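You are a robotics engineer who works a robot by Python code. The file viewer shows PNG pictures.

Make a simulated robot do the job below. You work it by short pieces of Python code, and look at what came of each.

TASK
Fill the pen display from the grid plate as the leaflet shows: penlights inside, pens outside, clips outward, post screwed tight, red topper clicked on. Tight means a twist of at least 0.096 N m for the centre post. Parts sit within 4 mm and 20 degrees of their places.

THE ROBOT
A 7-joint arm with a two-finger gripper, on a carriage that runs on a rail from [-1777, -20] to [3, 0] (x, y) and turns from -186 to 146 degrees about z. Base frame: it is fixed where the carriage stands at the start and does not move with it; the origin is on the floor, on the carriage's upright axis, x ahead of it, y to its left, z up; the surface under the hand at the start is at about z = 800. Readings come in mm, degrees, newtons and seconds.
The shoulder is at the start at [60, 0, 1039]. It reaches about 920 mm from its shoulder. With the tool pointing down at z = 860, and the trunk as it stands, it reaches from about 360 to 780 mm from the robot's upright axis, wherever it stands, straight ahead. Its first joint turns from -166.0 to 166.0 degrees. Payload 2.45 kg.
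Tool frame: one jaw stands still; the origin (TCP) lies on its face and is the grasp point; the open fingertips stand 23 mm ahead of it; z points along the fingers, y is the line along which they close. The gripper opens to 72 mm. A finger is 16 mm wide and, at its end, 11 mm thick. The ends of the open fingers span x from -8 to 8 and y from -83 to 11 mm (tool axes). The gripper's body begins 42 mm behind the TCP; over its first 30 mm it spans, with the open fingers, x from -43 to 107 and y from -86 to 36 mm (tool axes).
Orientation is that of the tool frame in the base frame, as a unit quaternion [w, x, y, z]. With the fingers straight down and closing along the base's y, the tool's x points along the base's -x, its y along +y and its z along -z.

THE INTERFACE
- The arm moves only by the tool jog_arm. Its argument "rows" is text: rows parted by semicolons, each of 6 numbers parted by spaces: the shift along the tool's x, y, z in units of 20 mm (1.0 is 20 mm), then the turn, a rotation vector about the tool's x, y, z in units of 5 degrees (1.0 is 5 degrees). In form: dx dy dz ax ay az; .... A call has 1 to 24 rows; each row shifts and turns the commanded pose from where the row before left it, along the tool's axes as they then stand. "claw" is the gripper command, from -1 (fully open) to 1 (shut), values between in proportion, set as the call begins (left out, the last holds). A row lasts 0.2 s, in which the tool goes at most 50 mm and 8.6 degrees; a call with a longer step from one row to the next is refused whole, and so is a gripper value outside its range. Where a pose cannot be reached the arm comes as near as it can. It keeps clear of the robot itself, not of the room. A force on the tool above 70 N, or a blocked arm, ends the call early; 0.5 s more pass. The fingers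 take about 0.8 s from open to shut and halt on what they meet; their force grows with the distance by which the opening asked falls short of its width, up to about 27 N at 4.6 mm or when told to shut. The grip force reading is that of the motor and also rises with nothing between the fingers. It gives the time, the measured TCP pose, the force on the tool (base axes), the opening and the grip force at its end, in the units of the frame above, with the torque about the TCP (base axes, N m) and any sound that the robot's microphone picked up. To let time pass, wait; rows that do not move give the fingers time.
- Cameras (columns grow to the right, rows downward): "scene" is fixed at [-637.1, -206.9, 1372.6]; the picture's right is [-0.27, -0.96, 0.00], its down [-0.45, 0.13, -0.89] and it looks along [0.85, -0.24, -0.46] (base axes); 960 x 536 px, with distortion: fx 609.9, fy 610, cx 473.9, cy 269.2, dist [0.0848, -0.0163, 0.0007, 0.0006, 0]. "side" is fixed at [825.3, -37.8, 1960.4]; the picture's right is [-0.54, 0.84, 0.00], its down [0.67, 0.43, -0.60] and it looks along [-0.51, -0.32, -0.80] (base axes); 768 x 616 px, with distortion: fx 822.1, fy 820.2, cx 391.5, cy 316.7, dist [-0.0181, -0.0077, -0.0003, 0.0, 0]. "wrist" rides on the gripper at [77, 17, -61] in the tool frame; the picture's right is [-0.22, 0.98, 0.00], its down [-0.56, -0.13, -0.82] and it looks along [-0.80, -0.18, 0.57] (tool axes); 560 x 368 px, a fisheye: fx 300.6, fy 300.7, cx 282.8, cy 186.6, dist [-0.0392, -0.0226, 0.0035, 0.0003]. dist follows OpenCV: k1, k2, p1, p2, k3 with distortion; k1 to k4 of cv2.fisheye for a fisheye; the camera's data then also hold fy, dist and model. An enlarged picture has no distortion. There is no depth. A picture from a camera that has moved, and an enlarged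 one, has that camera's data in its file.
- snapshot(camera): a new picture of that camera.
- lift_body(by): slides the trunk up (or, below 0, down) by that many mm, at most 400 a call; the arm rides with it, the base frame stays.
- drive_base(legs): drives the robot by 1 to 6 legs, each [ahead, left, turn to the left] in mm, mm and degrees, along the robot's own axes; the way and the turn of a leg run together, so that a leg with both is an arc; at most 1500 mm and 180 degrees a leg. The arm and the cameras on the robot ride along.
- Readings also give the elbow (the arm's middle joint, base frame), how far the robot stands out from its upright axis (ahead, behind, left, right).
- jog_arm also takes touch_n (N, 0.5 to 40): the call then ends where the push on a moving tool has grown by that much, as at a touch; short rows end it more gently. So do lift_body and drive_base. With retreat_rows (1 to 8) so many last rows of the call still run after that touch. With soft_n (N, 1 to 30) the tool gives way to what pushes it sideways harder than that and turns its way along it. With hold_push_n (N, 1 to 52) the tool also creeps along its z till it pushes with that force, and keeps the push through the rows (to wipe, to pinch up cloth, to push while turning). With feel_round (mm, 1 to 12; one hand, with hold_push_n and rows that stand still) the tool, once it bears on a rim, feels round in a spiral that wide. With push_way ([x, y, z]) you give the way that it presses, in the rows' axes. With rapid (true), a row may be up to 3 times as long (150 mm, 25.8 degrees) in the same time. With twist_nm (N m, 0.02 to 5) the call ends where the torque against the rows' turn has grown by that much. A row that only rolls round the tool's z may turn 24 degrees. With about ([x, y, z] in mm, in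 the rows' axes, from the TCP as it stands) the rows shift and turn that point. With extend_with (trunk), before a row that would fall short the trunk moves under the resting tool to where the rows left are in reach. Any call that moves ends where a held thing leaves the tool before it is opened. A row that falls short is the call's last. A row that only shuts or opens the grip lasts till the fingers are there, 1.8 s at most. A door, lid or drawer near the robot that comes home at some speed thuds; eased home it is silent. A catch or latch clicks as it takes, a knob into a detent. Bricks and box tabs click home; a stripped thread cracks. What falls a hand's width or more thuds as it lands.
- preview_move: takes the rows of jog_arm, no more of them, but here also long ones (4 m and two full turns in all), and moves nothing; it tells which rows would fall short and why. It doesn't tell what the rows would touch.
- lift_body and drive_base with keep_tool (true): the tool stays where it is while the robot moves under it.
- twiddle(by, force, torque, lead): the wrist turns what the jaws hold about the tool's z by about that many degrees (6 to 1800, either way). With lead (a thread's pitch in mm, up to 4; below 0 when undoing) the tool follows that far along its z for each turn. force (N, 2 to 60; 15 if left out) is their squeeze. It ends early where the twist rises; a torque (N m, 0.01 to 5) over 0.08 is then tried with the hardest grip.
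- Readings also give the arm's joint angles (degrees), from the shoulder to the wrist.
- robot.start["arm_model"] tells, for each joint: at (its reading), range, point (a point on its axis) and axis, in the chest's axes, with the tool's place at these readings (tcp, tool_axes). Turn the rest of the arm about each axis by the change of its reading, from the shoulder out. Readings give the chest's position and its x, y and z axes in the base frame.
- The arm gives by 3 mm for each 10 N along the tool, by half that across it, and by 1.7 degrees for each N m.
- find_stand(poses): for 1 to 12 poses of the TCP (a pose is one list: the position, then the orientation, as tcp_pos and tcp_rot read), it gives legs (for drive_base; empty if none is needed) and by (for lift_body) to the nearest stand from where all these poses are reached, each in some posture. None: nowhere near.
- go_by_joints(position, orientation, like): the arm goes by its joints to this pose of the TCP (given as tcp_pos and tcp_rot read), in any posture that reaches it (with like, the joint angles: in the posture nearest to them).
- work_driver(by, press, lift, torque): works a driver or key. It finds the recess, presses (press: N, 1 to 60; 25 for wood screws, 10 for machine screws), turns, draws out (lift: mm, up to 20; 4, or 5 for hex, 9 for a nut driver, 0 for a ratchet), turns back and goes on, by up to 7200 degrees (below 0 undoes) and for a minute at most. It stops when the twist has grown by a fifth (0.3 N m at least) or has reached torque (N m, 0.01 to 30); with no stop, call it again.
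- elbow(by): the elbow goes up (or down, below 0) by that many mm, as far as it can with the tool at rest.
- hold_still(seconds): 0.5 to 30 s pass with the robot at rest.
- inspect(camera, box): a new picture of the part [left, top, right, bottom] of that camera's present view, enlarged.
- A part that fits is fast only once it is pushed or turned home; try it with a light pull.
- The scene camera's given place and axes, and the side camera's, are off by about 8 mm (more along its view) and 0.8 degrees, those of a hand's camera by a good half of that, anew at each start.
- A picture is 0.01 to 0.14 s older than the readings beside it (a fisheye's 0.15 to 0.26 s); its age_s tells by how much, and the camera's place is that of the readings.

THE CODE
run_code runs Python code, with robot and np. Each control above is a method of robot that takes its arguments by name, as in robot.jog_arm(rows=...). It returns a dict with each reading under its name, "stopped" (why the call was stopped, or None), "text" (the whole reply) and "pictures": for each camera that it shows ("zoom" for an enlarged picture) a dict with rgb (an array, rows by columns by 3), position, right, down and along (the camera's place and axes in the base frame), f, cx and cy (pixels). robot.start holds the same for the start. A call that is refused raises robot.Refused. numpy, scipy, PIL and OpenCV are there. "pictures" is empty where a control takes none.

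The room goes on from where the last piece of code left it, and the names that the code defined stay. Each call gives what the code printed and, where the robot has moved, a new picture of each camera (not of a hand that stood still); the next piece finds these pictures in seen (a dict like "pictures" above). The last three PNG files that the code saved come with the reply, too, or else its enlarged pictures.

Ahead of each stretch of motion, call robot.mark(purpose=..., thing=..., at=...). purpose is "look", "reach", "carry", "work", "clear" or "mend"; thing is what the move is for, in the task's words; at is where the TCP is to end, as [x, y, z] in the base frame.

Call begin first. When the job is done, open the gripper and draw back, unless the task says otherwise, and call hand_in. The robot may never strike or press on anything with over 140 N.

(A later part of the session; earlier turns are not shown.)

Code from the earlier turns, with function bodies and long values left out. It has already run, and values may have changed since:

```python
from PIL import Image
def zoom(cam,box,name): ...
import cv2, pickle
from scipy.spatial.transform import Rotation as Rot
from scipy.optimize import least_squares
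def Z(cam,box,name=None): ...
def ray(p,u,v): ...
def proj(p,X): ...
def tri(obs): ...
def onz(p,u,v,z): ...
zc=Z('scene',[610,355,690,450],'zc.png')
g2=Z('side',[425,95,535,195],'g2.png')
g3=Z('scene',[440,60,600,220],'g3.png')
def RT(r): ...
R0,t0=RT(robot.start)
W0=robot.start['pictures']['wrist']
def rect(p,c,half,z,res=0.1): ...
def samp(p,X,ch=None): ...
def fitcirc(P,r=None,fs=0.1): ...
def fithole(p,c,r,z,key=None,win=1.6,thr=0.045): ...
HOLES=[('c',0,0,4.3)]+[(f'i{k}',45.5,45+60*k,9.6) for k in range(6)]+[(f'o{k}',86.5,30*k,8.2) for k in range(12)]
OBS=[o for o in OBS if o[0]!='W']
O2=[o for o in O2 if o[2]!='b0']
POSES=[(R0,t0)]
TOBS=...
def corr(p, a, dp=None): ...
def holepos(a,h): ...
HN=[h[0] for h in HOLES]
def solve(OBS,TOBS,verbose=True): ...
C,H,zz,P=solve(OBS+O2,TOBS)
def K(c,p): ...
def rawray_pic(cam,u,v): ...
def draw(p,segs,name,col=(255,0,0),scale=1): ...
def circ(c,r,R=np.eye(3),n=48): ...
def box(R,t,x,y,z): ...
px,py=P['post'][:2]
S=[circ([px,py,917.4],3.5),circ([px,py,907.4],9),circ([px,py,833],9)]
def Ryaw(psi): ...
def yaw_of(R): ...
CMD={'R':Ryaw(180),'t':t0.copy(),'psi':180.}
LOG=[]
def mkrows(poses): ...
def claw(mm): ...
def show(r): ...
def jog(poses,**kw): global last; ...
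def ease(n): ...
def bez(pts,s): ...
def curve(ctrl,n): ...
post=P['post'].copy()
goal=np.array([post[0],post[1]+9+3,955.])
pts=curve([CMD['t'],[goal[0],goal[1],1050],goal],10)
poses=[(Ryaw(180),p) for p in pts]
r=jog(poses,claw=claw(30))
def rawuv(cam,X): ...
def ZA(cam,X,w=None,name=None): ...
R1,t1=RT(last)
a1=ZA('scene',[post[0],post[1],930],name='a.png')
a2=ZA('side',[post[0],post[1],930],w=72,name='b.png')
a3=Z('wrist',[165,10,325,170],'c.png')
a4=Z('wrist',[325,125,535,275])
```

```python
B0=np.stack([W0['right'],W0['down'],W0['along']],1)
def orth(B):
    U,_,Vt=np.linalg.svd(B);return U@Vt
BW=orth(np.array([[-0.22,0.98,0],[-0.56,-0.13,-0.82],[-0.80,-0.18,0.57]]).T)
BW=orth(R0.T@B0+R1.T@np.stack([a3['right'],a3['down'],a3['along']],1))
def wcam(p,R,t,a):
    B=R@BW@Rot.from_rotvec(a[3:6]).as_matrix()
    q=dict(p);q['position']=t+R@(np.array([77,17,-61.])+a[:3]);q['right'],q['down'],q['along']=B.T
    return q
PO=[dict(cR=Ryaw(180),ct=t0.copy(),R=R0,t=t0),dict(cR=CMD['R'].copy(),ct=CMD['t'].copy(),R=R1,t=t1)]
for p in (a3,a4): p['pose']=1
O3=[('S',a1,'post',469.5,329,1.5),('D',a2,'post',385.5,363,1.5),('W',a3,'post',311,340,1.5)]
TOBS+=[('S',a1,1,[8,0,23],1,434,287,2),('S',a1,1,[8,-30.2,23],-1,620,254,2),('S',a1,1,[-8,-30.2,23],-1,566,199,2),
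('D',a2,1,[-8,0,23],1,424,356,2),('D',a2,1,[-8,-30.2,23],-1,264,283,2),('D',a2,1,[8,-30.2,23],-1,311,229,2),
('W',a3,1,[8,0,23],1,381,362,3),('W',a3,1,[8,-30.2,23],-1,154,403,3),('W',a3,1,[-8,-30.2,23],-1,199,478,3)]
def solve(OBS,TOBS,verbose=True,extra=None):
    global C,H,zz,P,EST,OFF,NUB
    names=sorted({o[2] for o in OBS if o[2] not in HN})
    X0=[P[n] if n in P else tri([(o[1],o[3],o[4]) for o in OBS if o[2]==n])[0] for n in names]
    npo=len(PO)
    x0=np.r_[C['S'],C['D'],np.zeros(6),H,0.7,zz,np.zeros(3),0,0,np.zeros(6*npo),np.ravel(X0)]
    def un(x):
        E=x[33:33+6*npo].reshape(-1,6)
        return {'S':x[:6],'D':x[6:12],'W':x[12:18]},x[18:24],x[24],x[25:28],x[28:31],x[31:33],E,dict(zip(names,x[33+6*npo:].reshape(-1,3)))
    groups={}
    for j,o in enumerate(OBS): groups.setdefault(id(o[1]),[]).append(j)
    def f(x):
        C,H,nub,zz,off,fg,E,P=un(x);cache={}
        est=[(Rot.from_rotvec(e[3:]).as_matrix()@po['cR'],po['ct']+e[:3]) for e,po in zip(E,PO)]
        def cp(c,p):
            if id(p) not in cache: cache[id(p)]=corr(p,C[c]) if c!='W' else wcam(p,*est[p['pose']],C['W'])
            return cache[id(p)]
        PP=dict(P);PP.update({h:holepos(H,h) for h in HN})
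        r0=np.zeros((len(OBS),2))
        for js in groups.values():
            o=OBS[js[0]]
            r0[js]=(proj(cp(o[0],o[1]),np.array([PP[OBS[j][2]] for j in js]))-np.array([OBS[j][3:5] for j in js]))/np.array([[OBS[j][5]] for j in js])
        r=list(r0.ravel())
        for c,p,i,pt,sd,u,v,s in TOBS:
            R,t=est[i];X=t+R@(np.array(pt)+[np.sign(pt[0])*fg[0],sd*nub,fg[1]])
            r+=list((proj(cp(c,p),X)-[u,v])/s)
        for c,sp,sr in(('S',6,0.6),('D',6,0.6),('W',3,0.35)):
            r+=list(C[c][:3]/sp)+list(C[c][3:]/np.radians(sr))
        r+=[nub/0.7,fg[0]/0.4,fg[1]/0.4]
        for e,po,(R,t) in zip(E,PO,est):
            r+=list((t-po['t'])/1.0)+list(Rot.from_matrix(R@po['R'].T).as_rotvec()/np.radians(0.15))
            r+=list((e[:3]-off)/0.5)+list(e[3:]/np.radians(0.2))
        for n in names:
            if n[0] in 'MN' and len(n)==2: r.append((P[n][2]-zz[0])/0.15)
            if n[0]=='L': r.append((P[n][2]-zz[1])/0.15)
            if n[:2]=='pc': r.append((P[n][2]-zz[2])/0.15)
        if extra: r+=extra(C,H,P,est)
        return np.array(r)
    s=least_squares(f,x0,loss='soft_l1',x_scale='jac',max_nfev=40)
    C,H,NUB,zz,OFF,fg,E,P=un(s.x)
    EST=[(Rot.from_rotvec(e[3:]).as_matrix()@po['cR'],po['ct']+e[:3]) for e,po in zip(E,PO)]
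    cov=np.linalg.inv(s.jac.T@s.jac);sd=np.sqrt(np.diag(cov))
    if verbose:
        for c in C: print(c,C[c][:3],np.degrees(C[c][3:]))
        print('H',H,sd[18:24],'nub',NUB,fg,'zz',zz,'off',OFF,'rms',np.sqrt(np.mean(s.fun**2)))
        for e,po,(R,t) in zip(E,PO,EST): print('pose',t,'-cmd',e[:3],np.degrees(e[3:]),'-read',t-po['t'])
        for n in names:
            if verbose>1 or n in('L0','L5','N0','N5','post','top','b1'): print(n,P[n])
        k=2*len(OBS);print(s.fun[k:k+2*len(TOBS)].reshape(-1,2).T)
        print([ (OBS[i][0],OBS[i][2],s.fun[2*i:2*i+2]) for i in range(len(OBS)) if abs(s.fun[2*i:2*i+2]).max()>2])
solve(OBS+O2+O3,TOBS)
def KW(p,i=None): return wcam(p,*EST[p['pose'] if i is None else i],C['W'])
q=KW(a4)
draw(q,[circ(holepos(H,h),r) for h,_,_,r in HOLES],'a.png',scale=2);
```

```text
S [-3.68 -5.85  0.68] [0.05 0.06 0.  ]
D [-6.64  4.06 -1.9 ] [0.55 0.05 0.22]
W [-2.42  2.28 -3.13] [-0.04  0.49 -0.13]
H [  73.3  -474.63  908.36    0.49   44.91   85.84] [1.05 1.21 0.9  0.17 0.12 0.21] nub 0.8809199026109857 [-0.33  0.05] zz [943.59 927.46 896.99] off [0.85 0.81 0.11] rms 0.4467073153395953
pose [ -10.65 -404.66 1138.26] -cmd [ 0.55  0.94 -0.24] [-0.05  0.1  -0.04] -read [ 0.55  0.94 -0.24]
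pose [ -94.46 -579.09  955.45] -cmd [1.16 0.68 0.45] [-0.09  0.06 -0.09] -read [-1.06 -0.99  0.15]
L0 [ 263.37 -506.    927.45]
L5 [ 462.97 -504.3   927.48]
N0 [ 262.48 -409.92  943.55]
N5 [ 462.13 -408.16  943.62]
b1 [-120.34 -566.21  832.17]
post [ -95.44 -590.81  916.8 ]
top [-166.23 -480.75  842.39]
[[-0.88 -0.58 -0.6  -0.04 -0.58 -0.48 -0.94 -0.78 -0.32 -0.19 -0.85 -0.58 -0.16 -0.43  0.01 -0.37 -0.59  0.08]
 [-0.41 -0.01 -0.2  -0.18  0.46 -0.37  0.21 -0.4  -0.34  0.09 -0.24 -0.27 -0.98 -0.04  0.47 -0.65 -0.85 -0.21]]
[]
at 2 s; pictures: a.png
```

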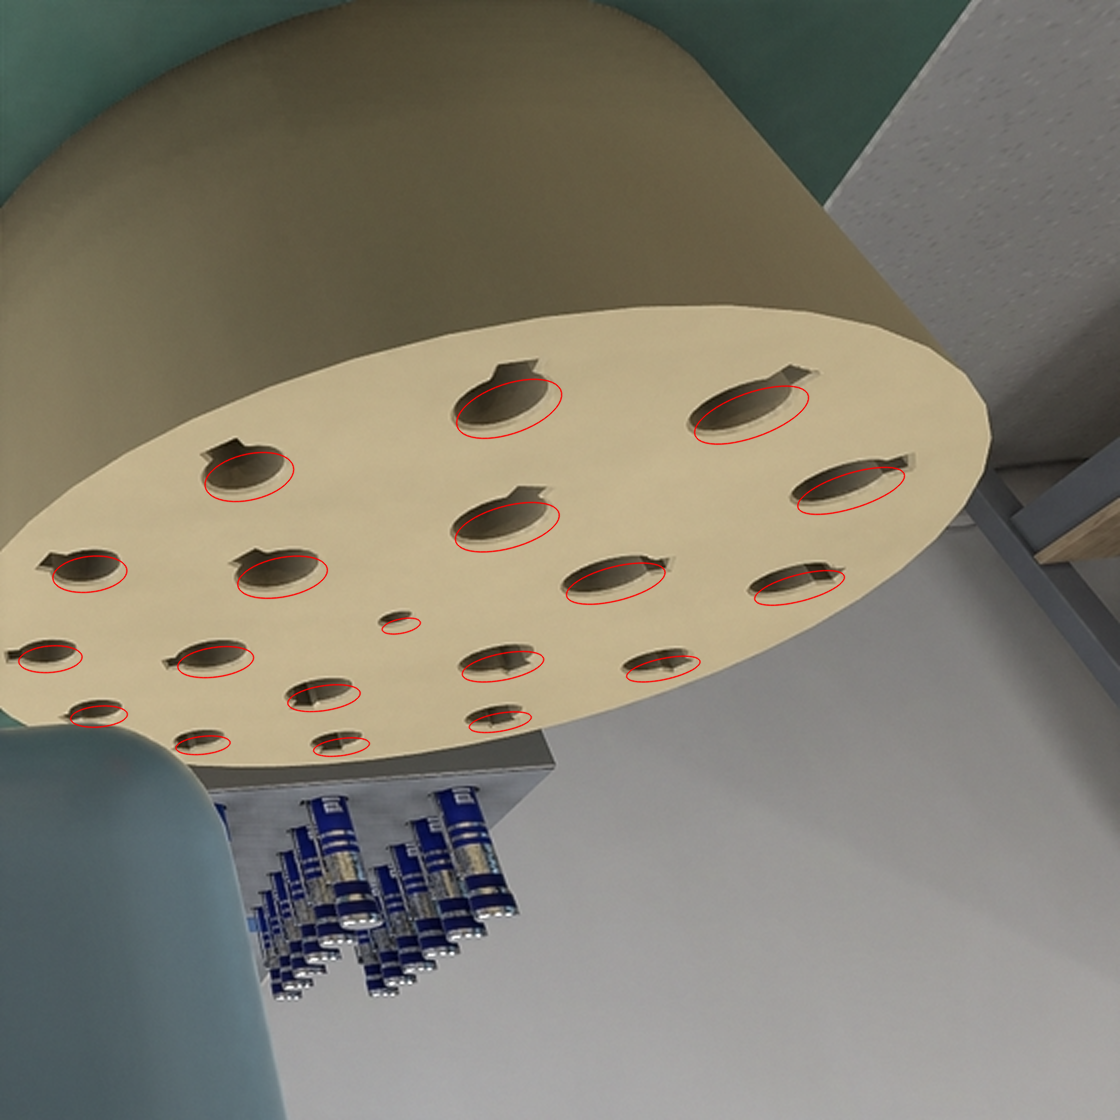

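```python
def holeobs(c,p,q,skip=(),sig=0.5,shift=(0,0),only=None):
    out=[]
    for h,Rr,a,r in HOLES:
        if h in skip or (only and h not in only): continue
        X=holepos(H,h);uv=proj(q,X)+shift
        if not(15<uv[0]<p['rgb'].shape[1]-15 and 15<uv[1]<p['rgb'].shape[0]-15): continue
        X=onz(q,*uv,H[2])
        f=fithole(q,X,r,H[2],key=None if h=='c' else a+H[3])
        if f is None or abs(f[1]-r*0.99)>0.35 or f[2]>0.2: print('skip',h,f);continue
        out.append((c,p,h,*proj(q,[*f[0],H[2]]),sig))
    return out
O4=holeobs('W',a4,KW(a4),skip=('o9','o10','o11'),shift=(-2,-2.5),sig=0.6)
print([o[2] for o in O4])
def scaleprior(C,H,P,est):
    return [(np.linalg.norm(P[a+'5']-P[a+'0'])-200)/0.5 for a in 'LN']
solve(OBS+O2+O3+O4,TOBS,extra=scaleprior)
draw(KW(a4),[circ(holepos(H,h),r) for h,_,_,r in HOLES],'a.png',scale=2);
```

```text
['c', 'i0', 'i1', 'i2', 'i3', 'i4', 'i5', 'o0', 'o1', 'o2', 'o3', 'o4', 'o5', 'o6', 'o7', 'o8']
S [-3.35 -5.65 -0.58] [ 0.06  0.02 -0.02]
D [-6.46  5.08 -3.83] [0.57 0.05 0.18]
W [-1.99  2.2  -3.84] [-0.07  0.62 -0.04]
H [  73.34 -474.47  908.12    0.53   44.99   85.99] [1.09 1.23 0.92 0.16 0.09 0.17] nub 0.9235669924638499 [-0.31  0.06] zz [943.36 927.23 896.73] off [0.82 0.78 0.08] rms 0.4713245060809351
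pose [ -10.58 -404.66 1138.07] -cmd [ 0.62  0.94 -0.43] [-0.15  0.19 -0.05] -read [ 0.62  0.94 -0.43]
pose [ -94.6  -579.15  955.59] -cmd [1.02 0.62 0.59] [ 0.   -0.05 -0.08] -read [-1.2  -1.05  0.29]
L0 [ 263.76 -505.74  927.22]
L5 [ 463.72 -503.88  927.24]
N0 [ 262.82 -409.53  943.32]
N5 [ 462.81 -407.59  943.4 ]
b1 [-120.59 -566.31  831.92]
post [ -95.51 -590.87  916.74]
top [-166.63 -480.76  842.15]
[[-0.54 -0.3  -0.32 -0.49 -0.9  -0.76 -0.66 -0.55 -0.42 -0.55 -1.07 -0.8   0.06 -0.3   0.2  -0.51 -0.52  0.09]
 [-0.05  0.16 -0.    0.21  0.65 -0.22 -0.15 -0.77 -0.78 -0.68 -0.84 -1.   -1.3  -0.33  0.23 -1.26 -1.4  -0.78]]
[]
at 2 s; pictures: a.png
```

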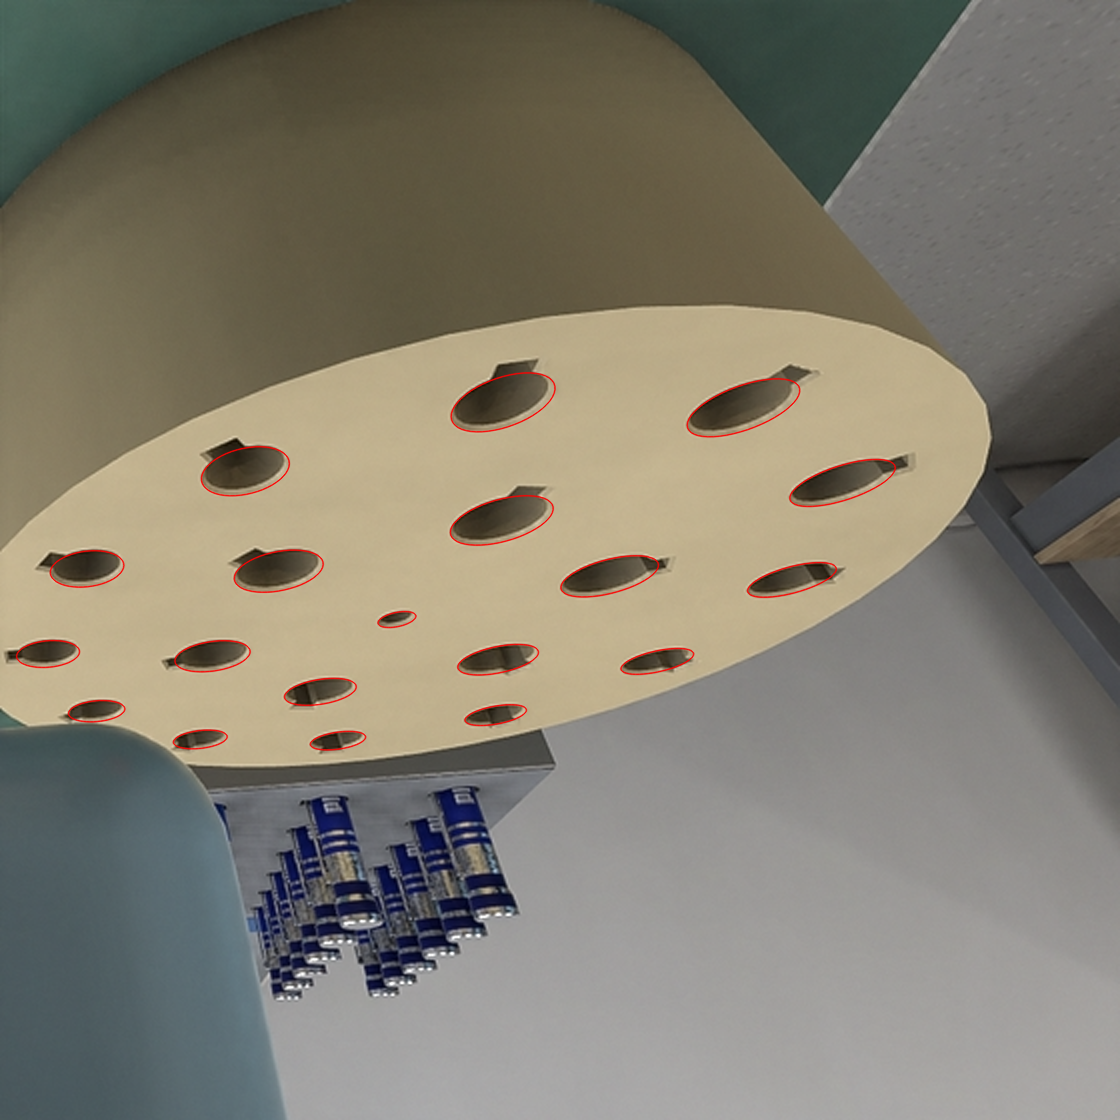

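```python
OFF=EST[1][1]-CMD['t'];print(OFF)
post=P['post'].copy()
g=np.array([post[0],post[1]+9.0,890.])-OFF
s=CMD['t']
pts=[[g[0],s[1],940],[g[0],s[1],918],[g[0],s[1],899],[g[0],g[1]+1.2,g[2]+1.5],g]
r=jog([(Ryaw(180),np.array(p,float)) for p in pts])
r=jog([(CMD['R'],CMD['t'])],claw=1)
a1=ZA('scene',[post[0],post[1],870],w=200,name='a.png');a2=ZA('side',[post[0],post[1],870],w=96,name='b.png')
```

```text
[1.02 0.62 0.59]
t 3.8 tcp [ -95.4 -581.   889.2] err [ 1.13  1.49 -0.21] rot err [ 0.    0.11 -0.11] yaw 179.9 
  F [0.1, -0.8, 1.1] M [-0.01, 0.01, -0.03] open 30.3 grip 0.0 J [88.3, 54.5, -29.4, 82.3, 14.7, 60.0, -142.9] stopped None
  > joints allow a turn about the tool's z of: [360.0, -80.0]
t 4.6 tcp [ -95.3 -581.3  889.3] err [ 1.23  1.19 -0.11] rot err [-0.11  0.11 -0.11] yaw 179.9 
  F [0.3, -1.2, 0.8] M [-0.07, -0.02, 0.01] open 17.3 grip 27.4 J [88.3, 54.5, -29.3, 82.3, 14.8, 59.9, -142.9] stopped None
  > mean force: [0.31, -0.77, 0.03]
  > joints allow a turn about the tool's z of: [360.0, -80.0]
at 5 s; pictures: scene, wrist, side, a.png, b.png
```

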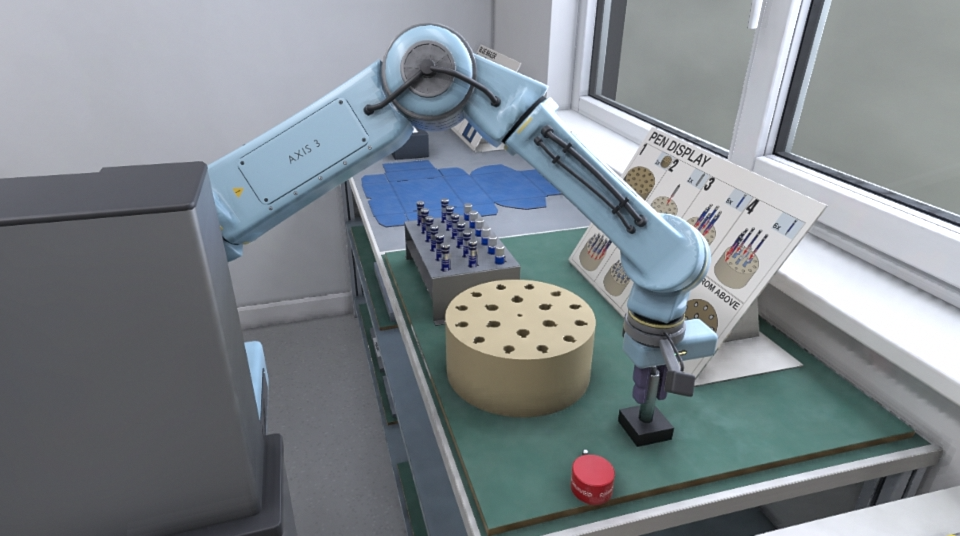

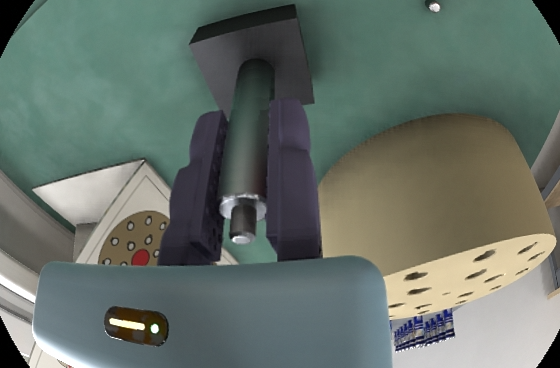

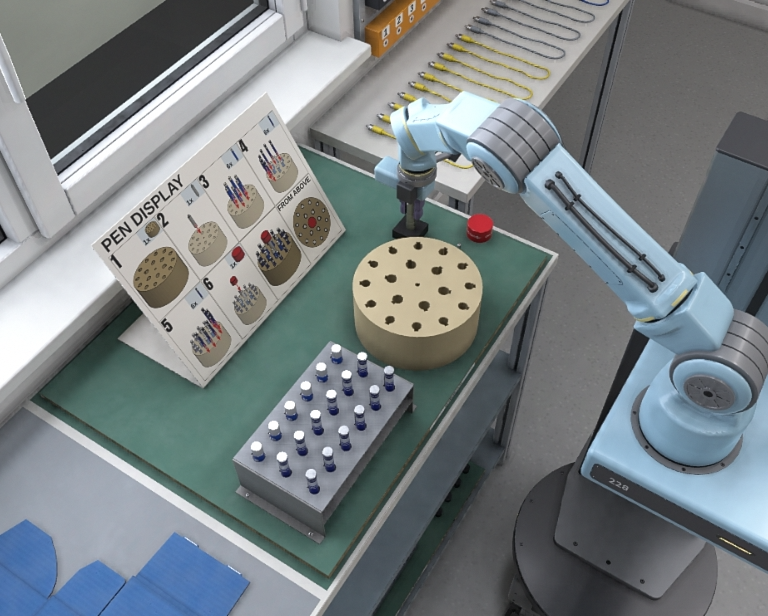

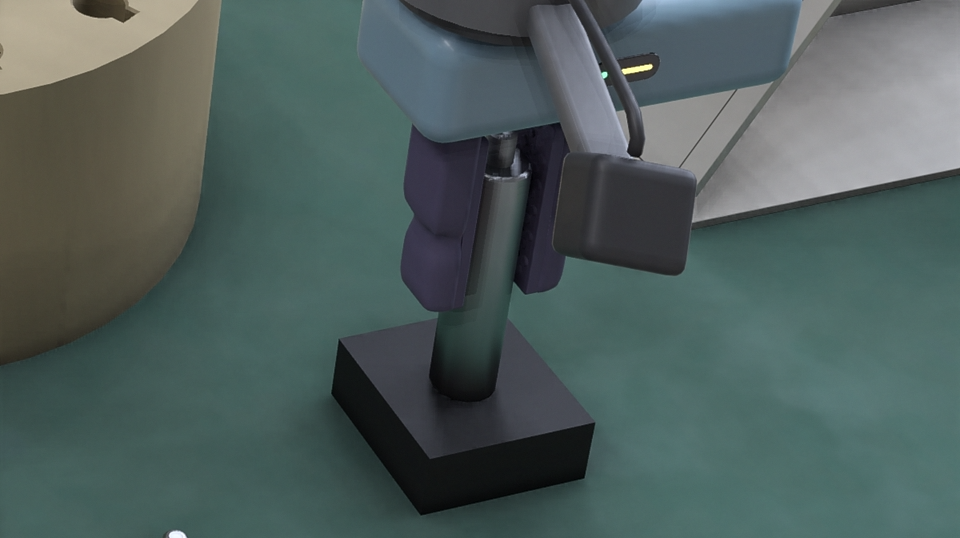

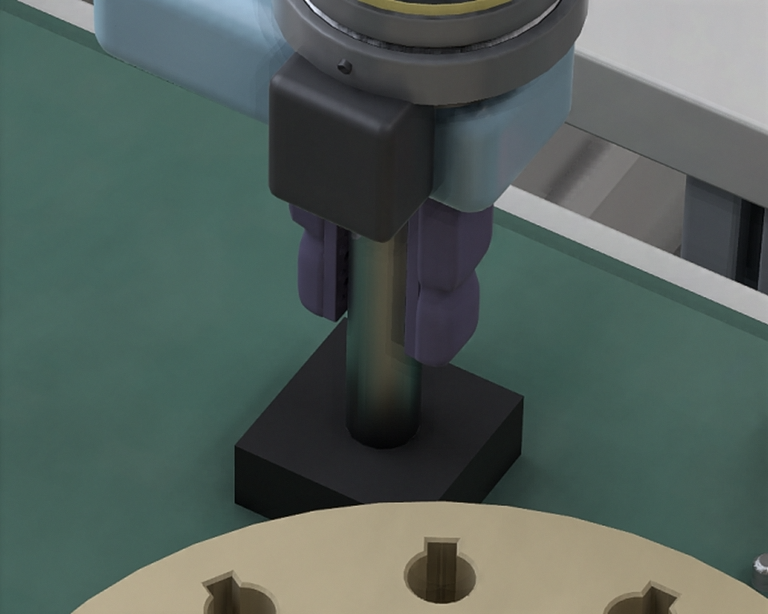

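```python
def polypath(segs,n):
    # segs: list of bezier control lists; n rows eased over the whole length
    Q=np.concatenate([np.array([bez(c,s) for s in np.linspace(0,1,200)]) for c in segs])
    L=np.r_[0,np.cumsum(np.linalg.norm(np.diff(Q,axis=0),axis=1))]
    return [np.array([np.interp(e*L[-1],L,Q[:,k]) for k in range(3)]) for e in ease(n)]
s=CMD['t'].copy()
goal=np.array([H[0],H[1]+8.7,908+58+26.])-OFF
robot.mark(purpose='carry',thing='centre post',at=[float(goal[0]),float(goal[1]),975.])
r=jog([(Ryaw(180),s+[0,0,dz]) for dz in (4,14,30)])
print(r['force'])
if abs(r['force'][2])<4 and r['stopped'] is None:
    s=CMD['t'].copy()
    pts=polypath([[s,[s[0],s[1],1025],[s[0]+20,s[1]+14,1030],[goal[0]-20,goal[1]-14,1025],goal]],11)
    for p in pts: print(p, 'r to centre %.0f'%np.linalg.norm(p[:2]-goal[:2]),'stub z %.0f'%(p[2]-78))
    r=jog([(Ryaw(180),p) for p in pts])
a1=ZA('scene',[H[0],H[1],935],w=120,name='a.png');a2=ZA('side',[H[0],H[1],935],w=72,name='b.png');a3=Z('wrist',[170,0,330,160],'c.png')
```

```text
t 5.7 tcp [ -96.1 -581.6  920.1] err [0.43 0.89 0.69] rot err [ 0.    0.11 -0.11] yaw 179.9 
  F [-0.7, 0.6, -1.1] M [0.01, -0.02, 0.0] open 17.3 grip 26.7 J [87.2, 52.3, -31.5, 81.5, 12.9, 64.2, -143.9] stopped None
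  > joints allow a turn about the tool's z of: [360.0, -70.0]
[-0.7, 0.6, -1.1]
[ -96.31 -582.34  935.38] r to centre 205 stub z 857
[ -94.89 -581.36  956.96] r to centre 203 stub z 879
[ -89.5  -577.63  982.11] r to centre 196 stub z 904
[ -74.59 -567.36 1004.57] r to centre 178 stub z 927
[ -50.98 -551.13 1016.19] r to centre 150 stub z 938
[ -24.99 -533.29 1019.62] r to centre 118 stub z 942
[   0.64 -515.7  1018.64] r to centre 87 stub z 941
[  24.53 -499.31 1014.88] r to centre 58 stub z 937
[  45.45 -484.93 1009.  ] r to centre 33 stub z 931
[  62.06 -473.5  1001.17] r to centre 12 stub z 923
[  72.32 -466.39  991.41] r to centre 0 stub z 913
t 8.3 tcp [  72.7 -465.6  991.7] err [0.38 0.79 0.29] rot err [ 0.    0.11 -0.11] yaw 179.9 
  F [0.0, 0.9, -1.7] M [0.02, -0.03, 0.03] open 17.3 grip 27.0 J [61.8, 31.1, -36.1, 110.4, 10.5, 54.1, -125.8] stopped None
  > joints allow a turn about the tool's z of: [360.0, -110.0]
at 8 s; pictures: scene, wrist, side, a.png, b.png, c.png
```

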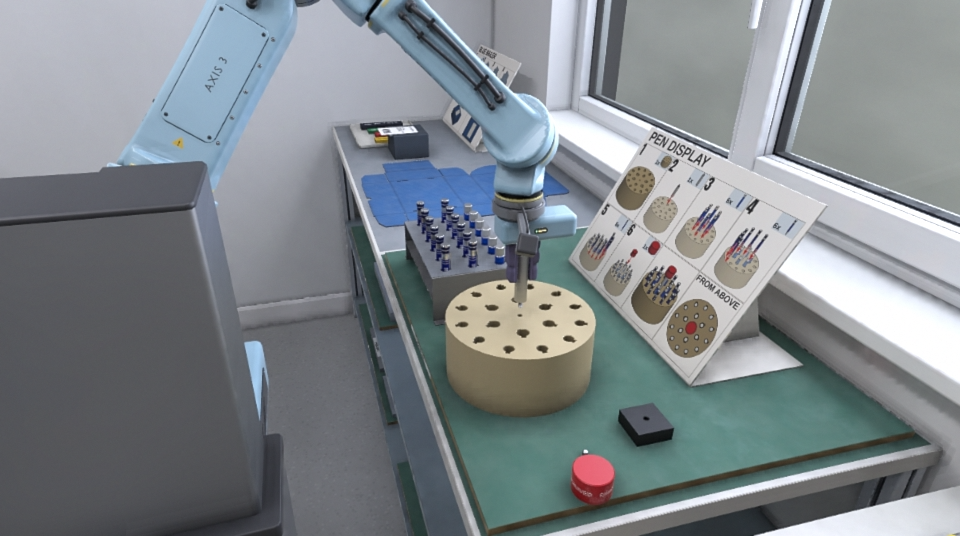

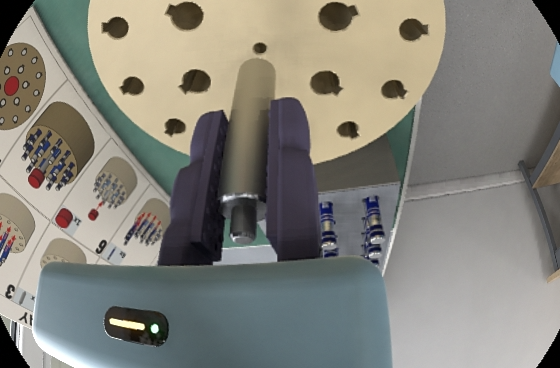

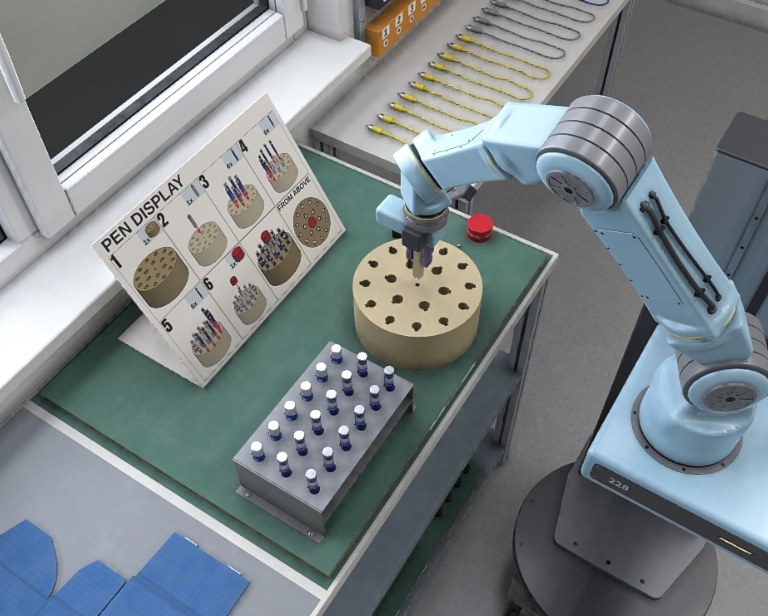

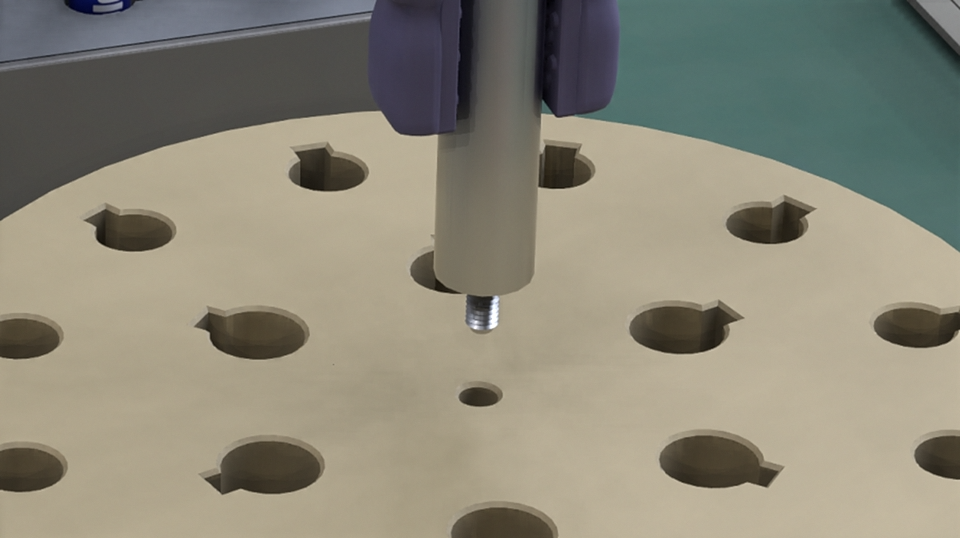

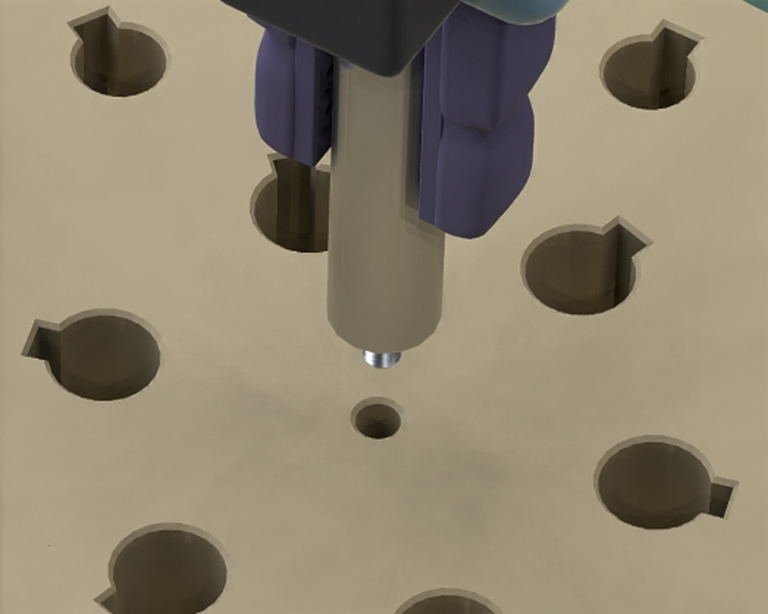

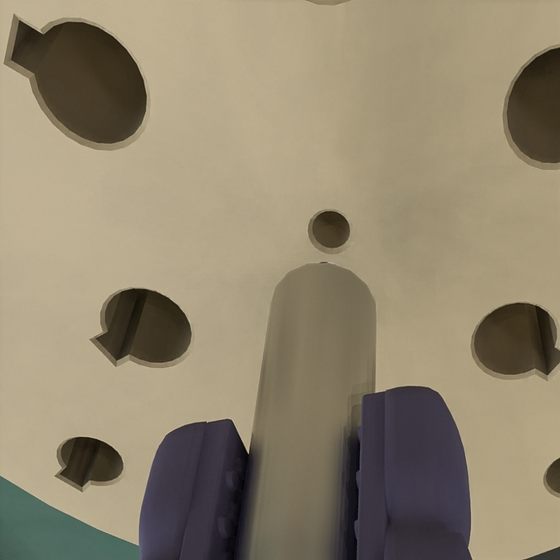

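```python
def addpose():
    R,t=RT(last);PO.append(dict(cR=CMD['R'].copy(),ct=CMD['t'].copy(),R=R,t=t));EST.append((CMD['R'].copy(),CMD['t']+OFF));return len(PO)-1
i2=addpose()
w2=Z('wrist',[90,0,270,150]);w3=Z('wrist',[270,0,450,150])
for p in(a3,w2,w3):p['pose']=i2
O5=holeobs('W',w2,KW(w2),only=('c','i3','i4','o9','o10'),sig=0.6)+holeobs('W',w3,KW(w3),only=('i0','i1','o2','o3'),sig=0.6)
print([o[2] for o in O5])
TOBS+=[('S',a1,i2,[8,0,23],1,455,133,2),('S',a1,i2,[8,-17.3,23],-1,555,116,2),
('D',a2,i2,[-8,0,23],1,420,220,2),('D',a2,i2,[-8,-17.3,23],-1,315,166,2),
('W',a3,i2,[8,0,23],1,363,394,3),('W',a3,i2,[8,-17.3,23],-1,231,419,3)]
ALL=OBS+O2+O3+O4+O5
solve(ALL,TOBS,extra=scaleprior)
def showpost(x,y,zs):
    S=[circ([x,y,zs],9),circ([x,y,zs-12],2.4),circ([x,y,zs-11],3),circ(holepos(H,'c'),4.3)]
    ims=[]
    for q,n in((K('S',a1),'a.png'),(K('D',a2),'b.png'),(KW(a3),'c.png')):
        im=draw(q,S,None,scale=3);u,v=(proj(q,[x,y,zs-10])*3).astype(int)
        Image.fromarray(im[max(v-330,0):v+330,max(u-300,0):u+300]).save(n)
showpost(H[0],H[1],934)
```

```text
['c', 'i3', 'i4', 'o9', 'o10', 'i0', 'i1', 'o2', 'o3']
S [-3.23 -5.78 -0.56] [ 0.06  0.01 -0.03]
D [-6.62  5.07 -4.17] [0.57 0.05 0.17]
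W [-1.81  2.16 -3.91] [-0.06  0.61 -0.1 ]
H [  73.54 -474.53  908.21    0.54   44.99   86.  ] [0.78 0.78 0.79 0.14 0.09 0.16] nub 0.877829770884625 [-0.34  0.06] zz [943.46 927.33 896.83] off [0.84 0.76 0.13] rms 0.49999012524272307
pose [ -10.29 -404.73 1138.17] -cmd [ 0.91  0.87 -0.33] [-0.09  0.15 -0.05] -read [ 0.91  0.87 -0.33]
pose [ -94.33 -579.22  955.73] -cmd [1.29 0.55 0.73] [ 0.03 -0.08 -0.1 ] -read [-0.93 -1.12  0.43]
pose [  72.46 -465.55  991.49] -cmd [0.14 0.84 0.08] [-0.14  0.13 -0.07] -read [-0.24  0.05 -0.21]
L0 [ 264.02 -505.75  927.32]
L5 [ 463.99 -503.85  927.34]
N0 [ 263.06 -409.54  943.42]
N5 [ 463.07 -407.54  943.5 ]
b1 [-120.39 -566.4   831.99]
post [ -95.31 -591.    916.8 ]
top [-166.46 -480.85  842.23]
[[-0.57 -0.58 -0.52 -0.57 -0.8  -0.7  -0.18 -0.21 -0.26 -0.7  -1.47 -1.07 -0.02 -0.12  0.31 -0.28  0.04  0.49 -0.51  1.13 -0.08 -1.23 -0.18 -0.63]
 [-0.18  0.24  0.1   0.34  0.9   0.11 -0.07 -0.77 -0.5  -1.   -1.02 -1.1  -1.36 -0.29  0.4  -0.87 -1.16 -0.68 -0.67  0.57 -1.8  -0.36 -0.69 -1.13]]
[]
at 8 s; pictures: a.png, b.png, c.png
```

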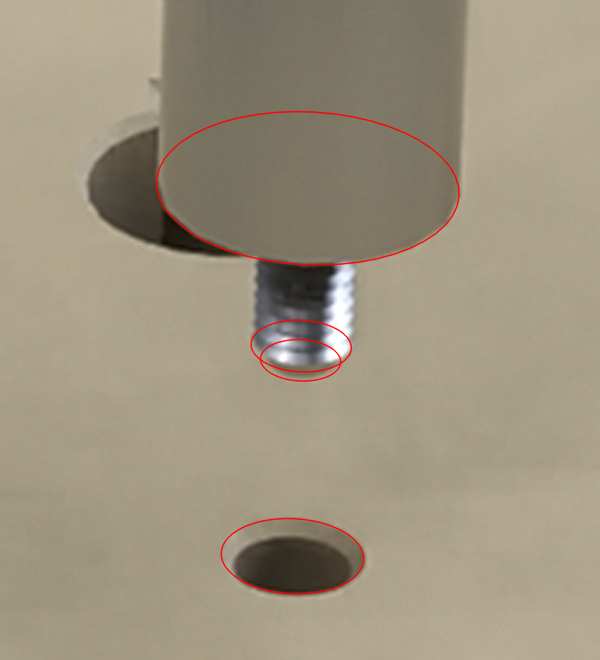

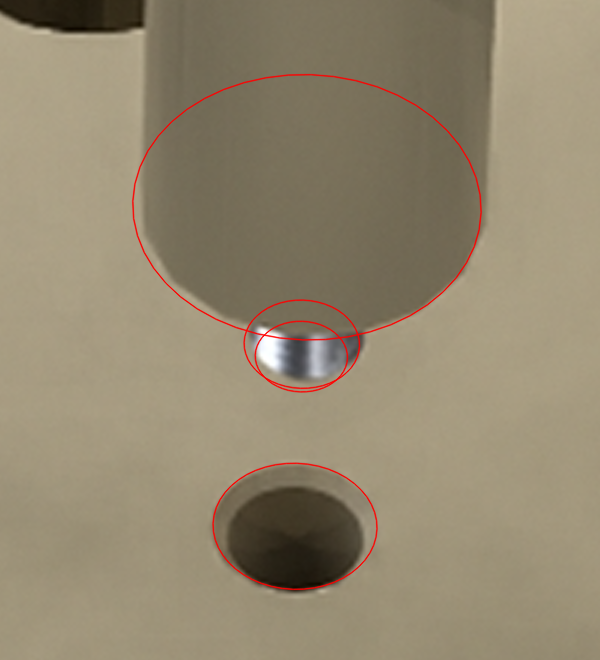

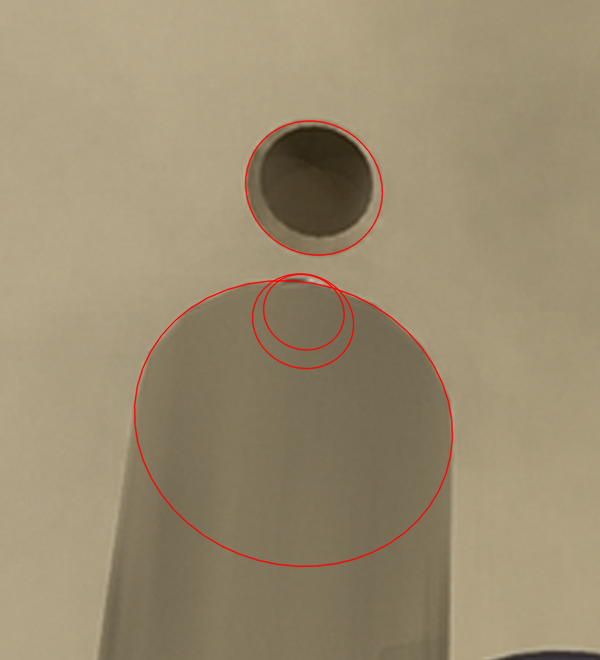

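```python
s=CMD['t'].copy()
poses=[(Ryaw(180),s+[0.7,0,-dz]) for dz in (5,10,13,15,17,19,21,23,25,27)]
r=jog(poses,touch_n=3)
a1=ZA('scene',[H[0],H[1],920],w=80,name='a.png');a2=ZA('side',[H[0],H[1],920],w=64,name='b.png')
```

```text
t 10.6 tcp [  73.  -465.5  969.3] err [-0.02  0.89  4.89] rot err [ 0.    0.11 -0.11] yaw 179.9 
  F [-0.8, 0.1, -3.3] M [-0.01, 0.04, 0.02] open 17.3 grip 27.0 J [61.8, 33.3, -36.1, 111.5, 14.2, 51.3, -127.4] stopped stopped in row 9: the force on the tool changed by as much as was asked; the commanded pose now lies on the row's line, as far along as the tool got
  > joints allow a turn about the tool's z of: [360.0, -110.0]
  > stopped in row 9: the force on the tool changed by as much as was asked; the commanded pose now lies on the row's line, as far along as the tool got
at 11 s; pictures: scene, wrist, side, a.png, b.png
```

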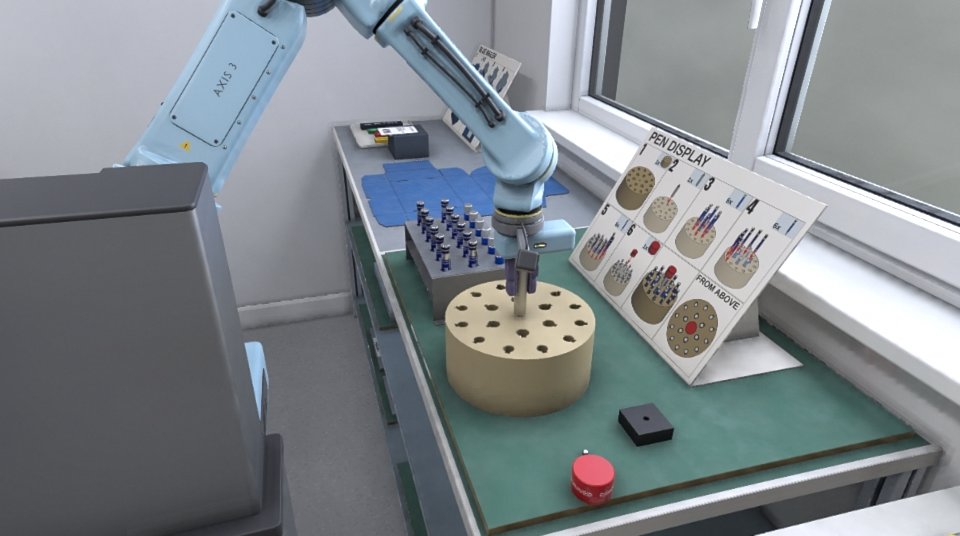

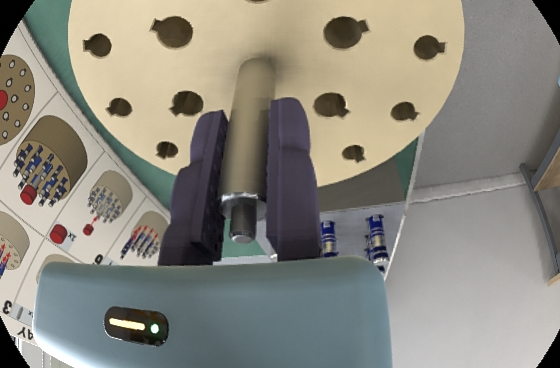

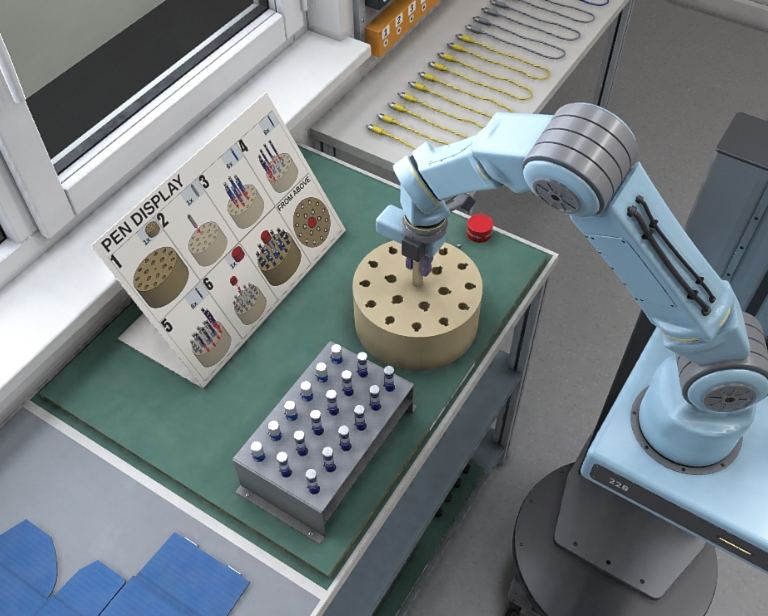

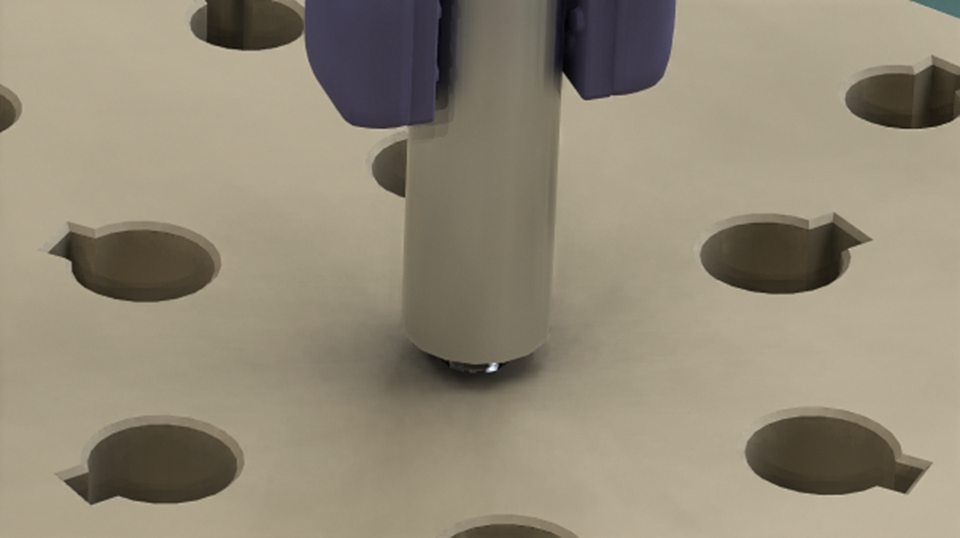

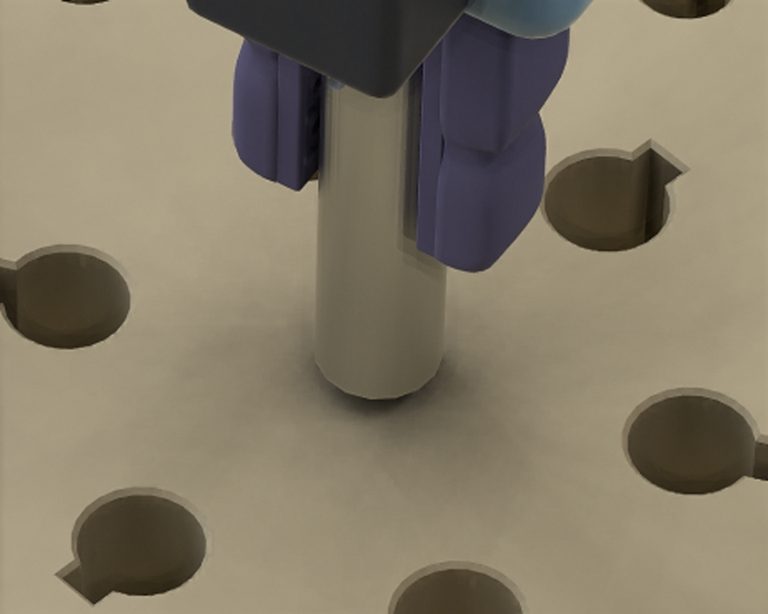

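```python
CMD['t'][2]=969.3
robot.mark(purpose='work',thing='centre post',at=[73.,-465.5,965.5])
r=robot.twiddle(by=1800,force=15,torque=0.14,lead=1.0);last=r
print(r['text'])
a1=ZA('scene',[H[0],H[1],935],w=140,name='a.png');a2=ZA('side',[H[0],H[1],930],w=80,name='b.png')
```

```text
time_s: 62.3
tcp_pos: [84.9, -477.8, 1009.5]
tcp_rot: [-0.006, -0.633, 0.774, 0.003]
force: [0.1, -0.2, -0.2]
moment: [0.02, 0.03, 0.02]
opening: 72.0
grip_force: 0.0
joint angles: [37.8, 65.2, -91.0, 106.8, 34.7, 100.1, 107.2]
elbow: [325.3, -257.3, 1211.9]
trunk travel left (down, up): [-522.0, 68.0]
robot x, y, heading: [-0.3, -1.4, 0.1]
stands out: [409.0, 1989.0, 218.0, 579.0]
chest position: [0.9, -0.4, 1039.9]
chest axes: [[1.0, 0.0, 0.0], [0.0, 1.0, 0.0], [0.0, 0.0, 1.0]]
stopped: the force on the tool changed by as much as was asked; the commanded pose is now the measured one
fingers rolled: 402.0
strokes: 4
at 62 s; pictures: scene, wrist, side, a.png, b.png
```

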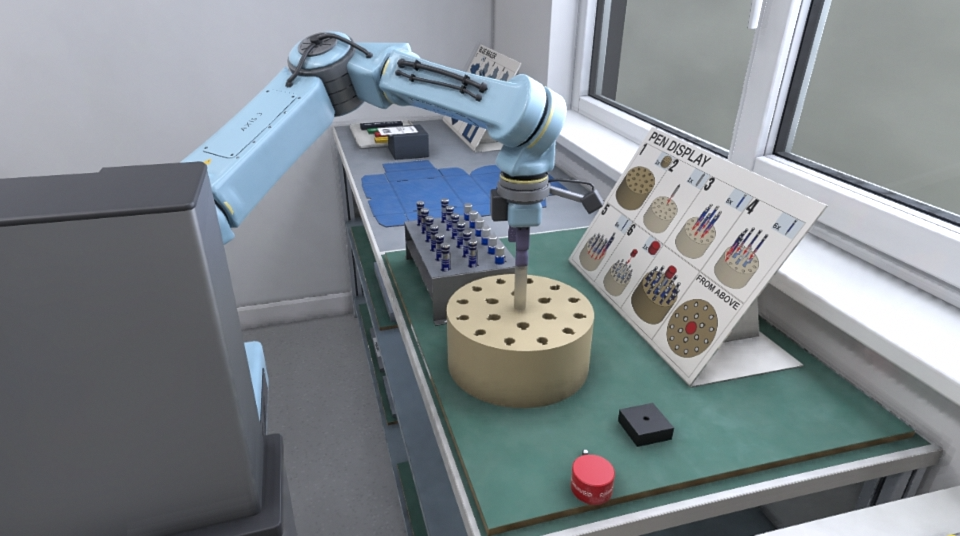

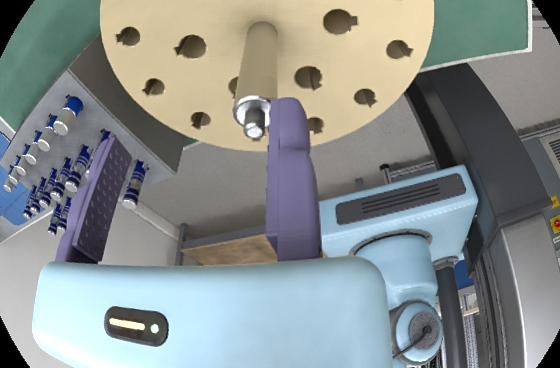

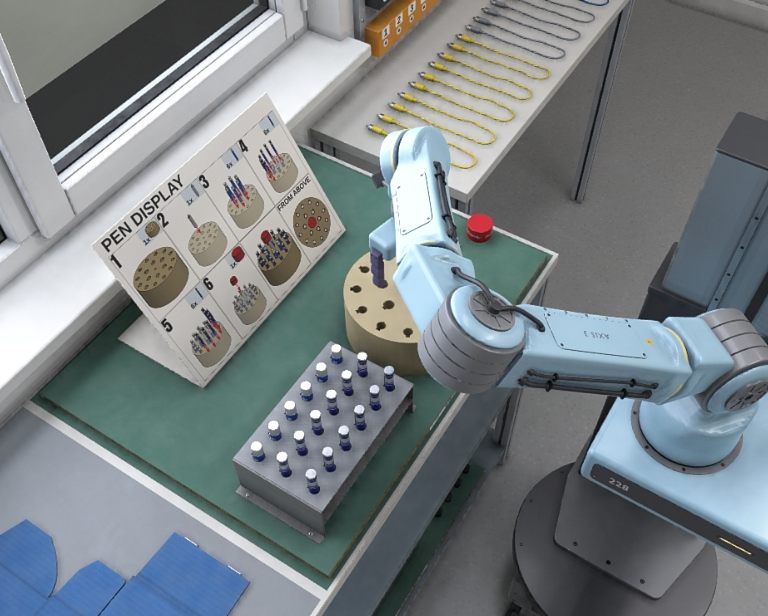

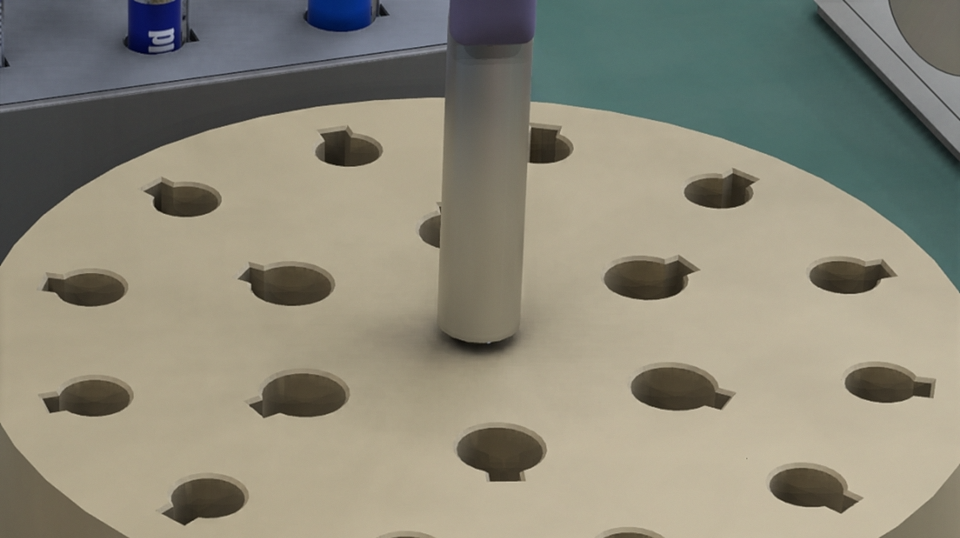

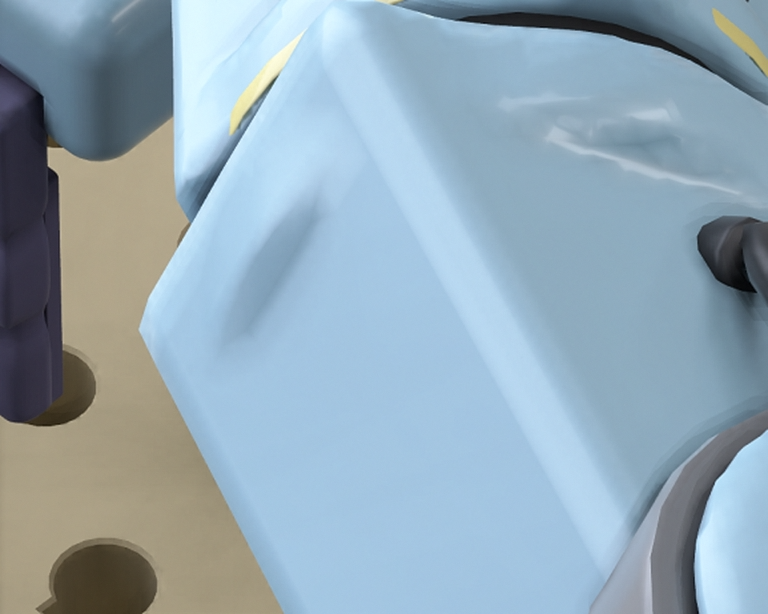

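```python
R,t=RT(last);print(yaw_of(R),np.degrees(Rot.from_matrix(R@Ryaw(yaw_of(R)).T).as_rotvec()))
CMD['R'],CMD['t']=R.copy(),t-OFF
d2=Z('scene',[440,265,600,355]); d3=Z('scene',[430,240,610,420],'b.png')
q=K('S',d2)
Image.fromarray(rect(q,H[:2],130,H[2],0.26)).save('a.png')
w1=Z('wrist',[95,0,435,200],'c.png')
```

```text
-101.44345110274341 [-0.17  0.75 -0.  ]
at 62 s; pictures: b.png, a.png, c.png
```

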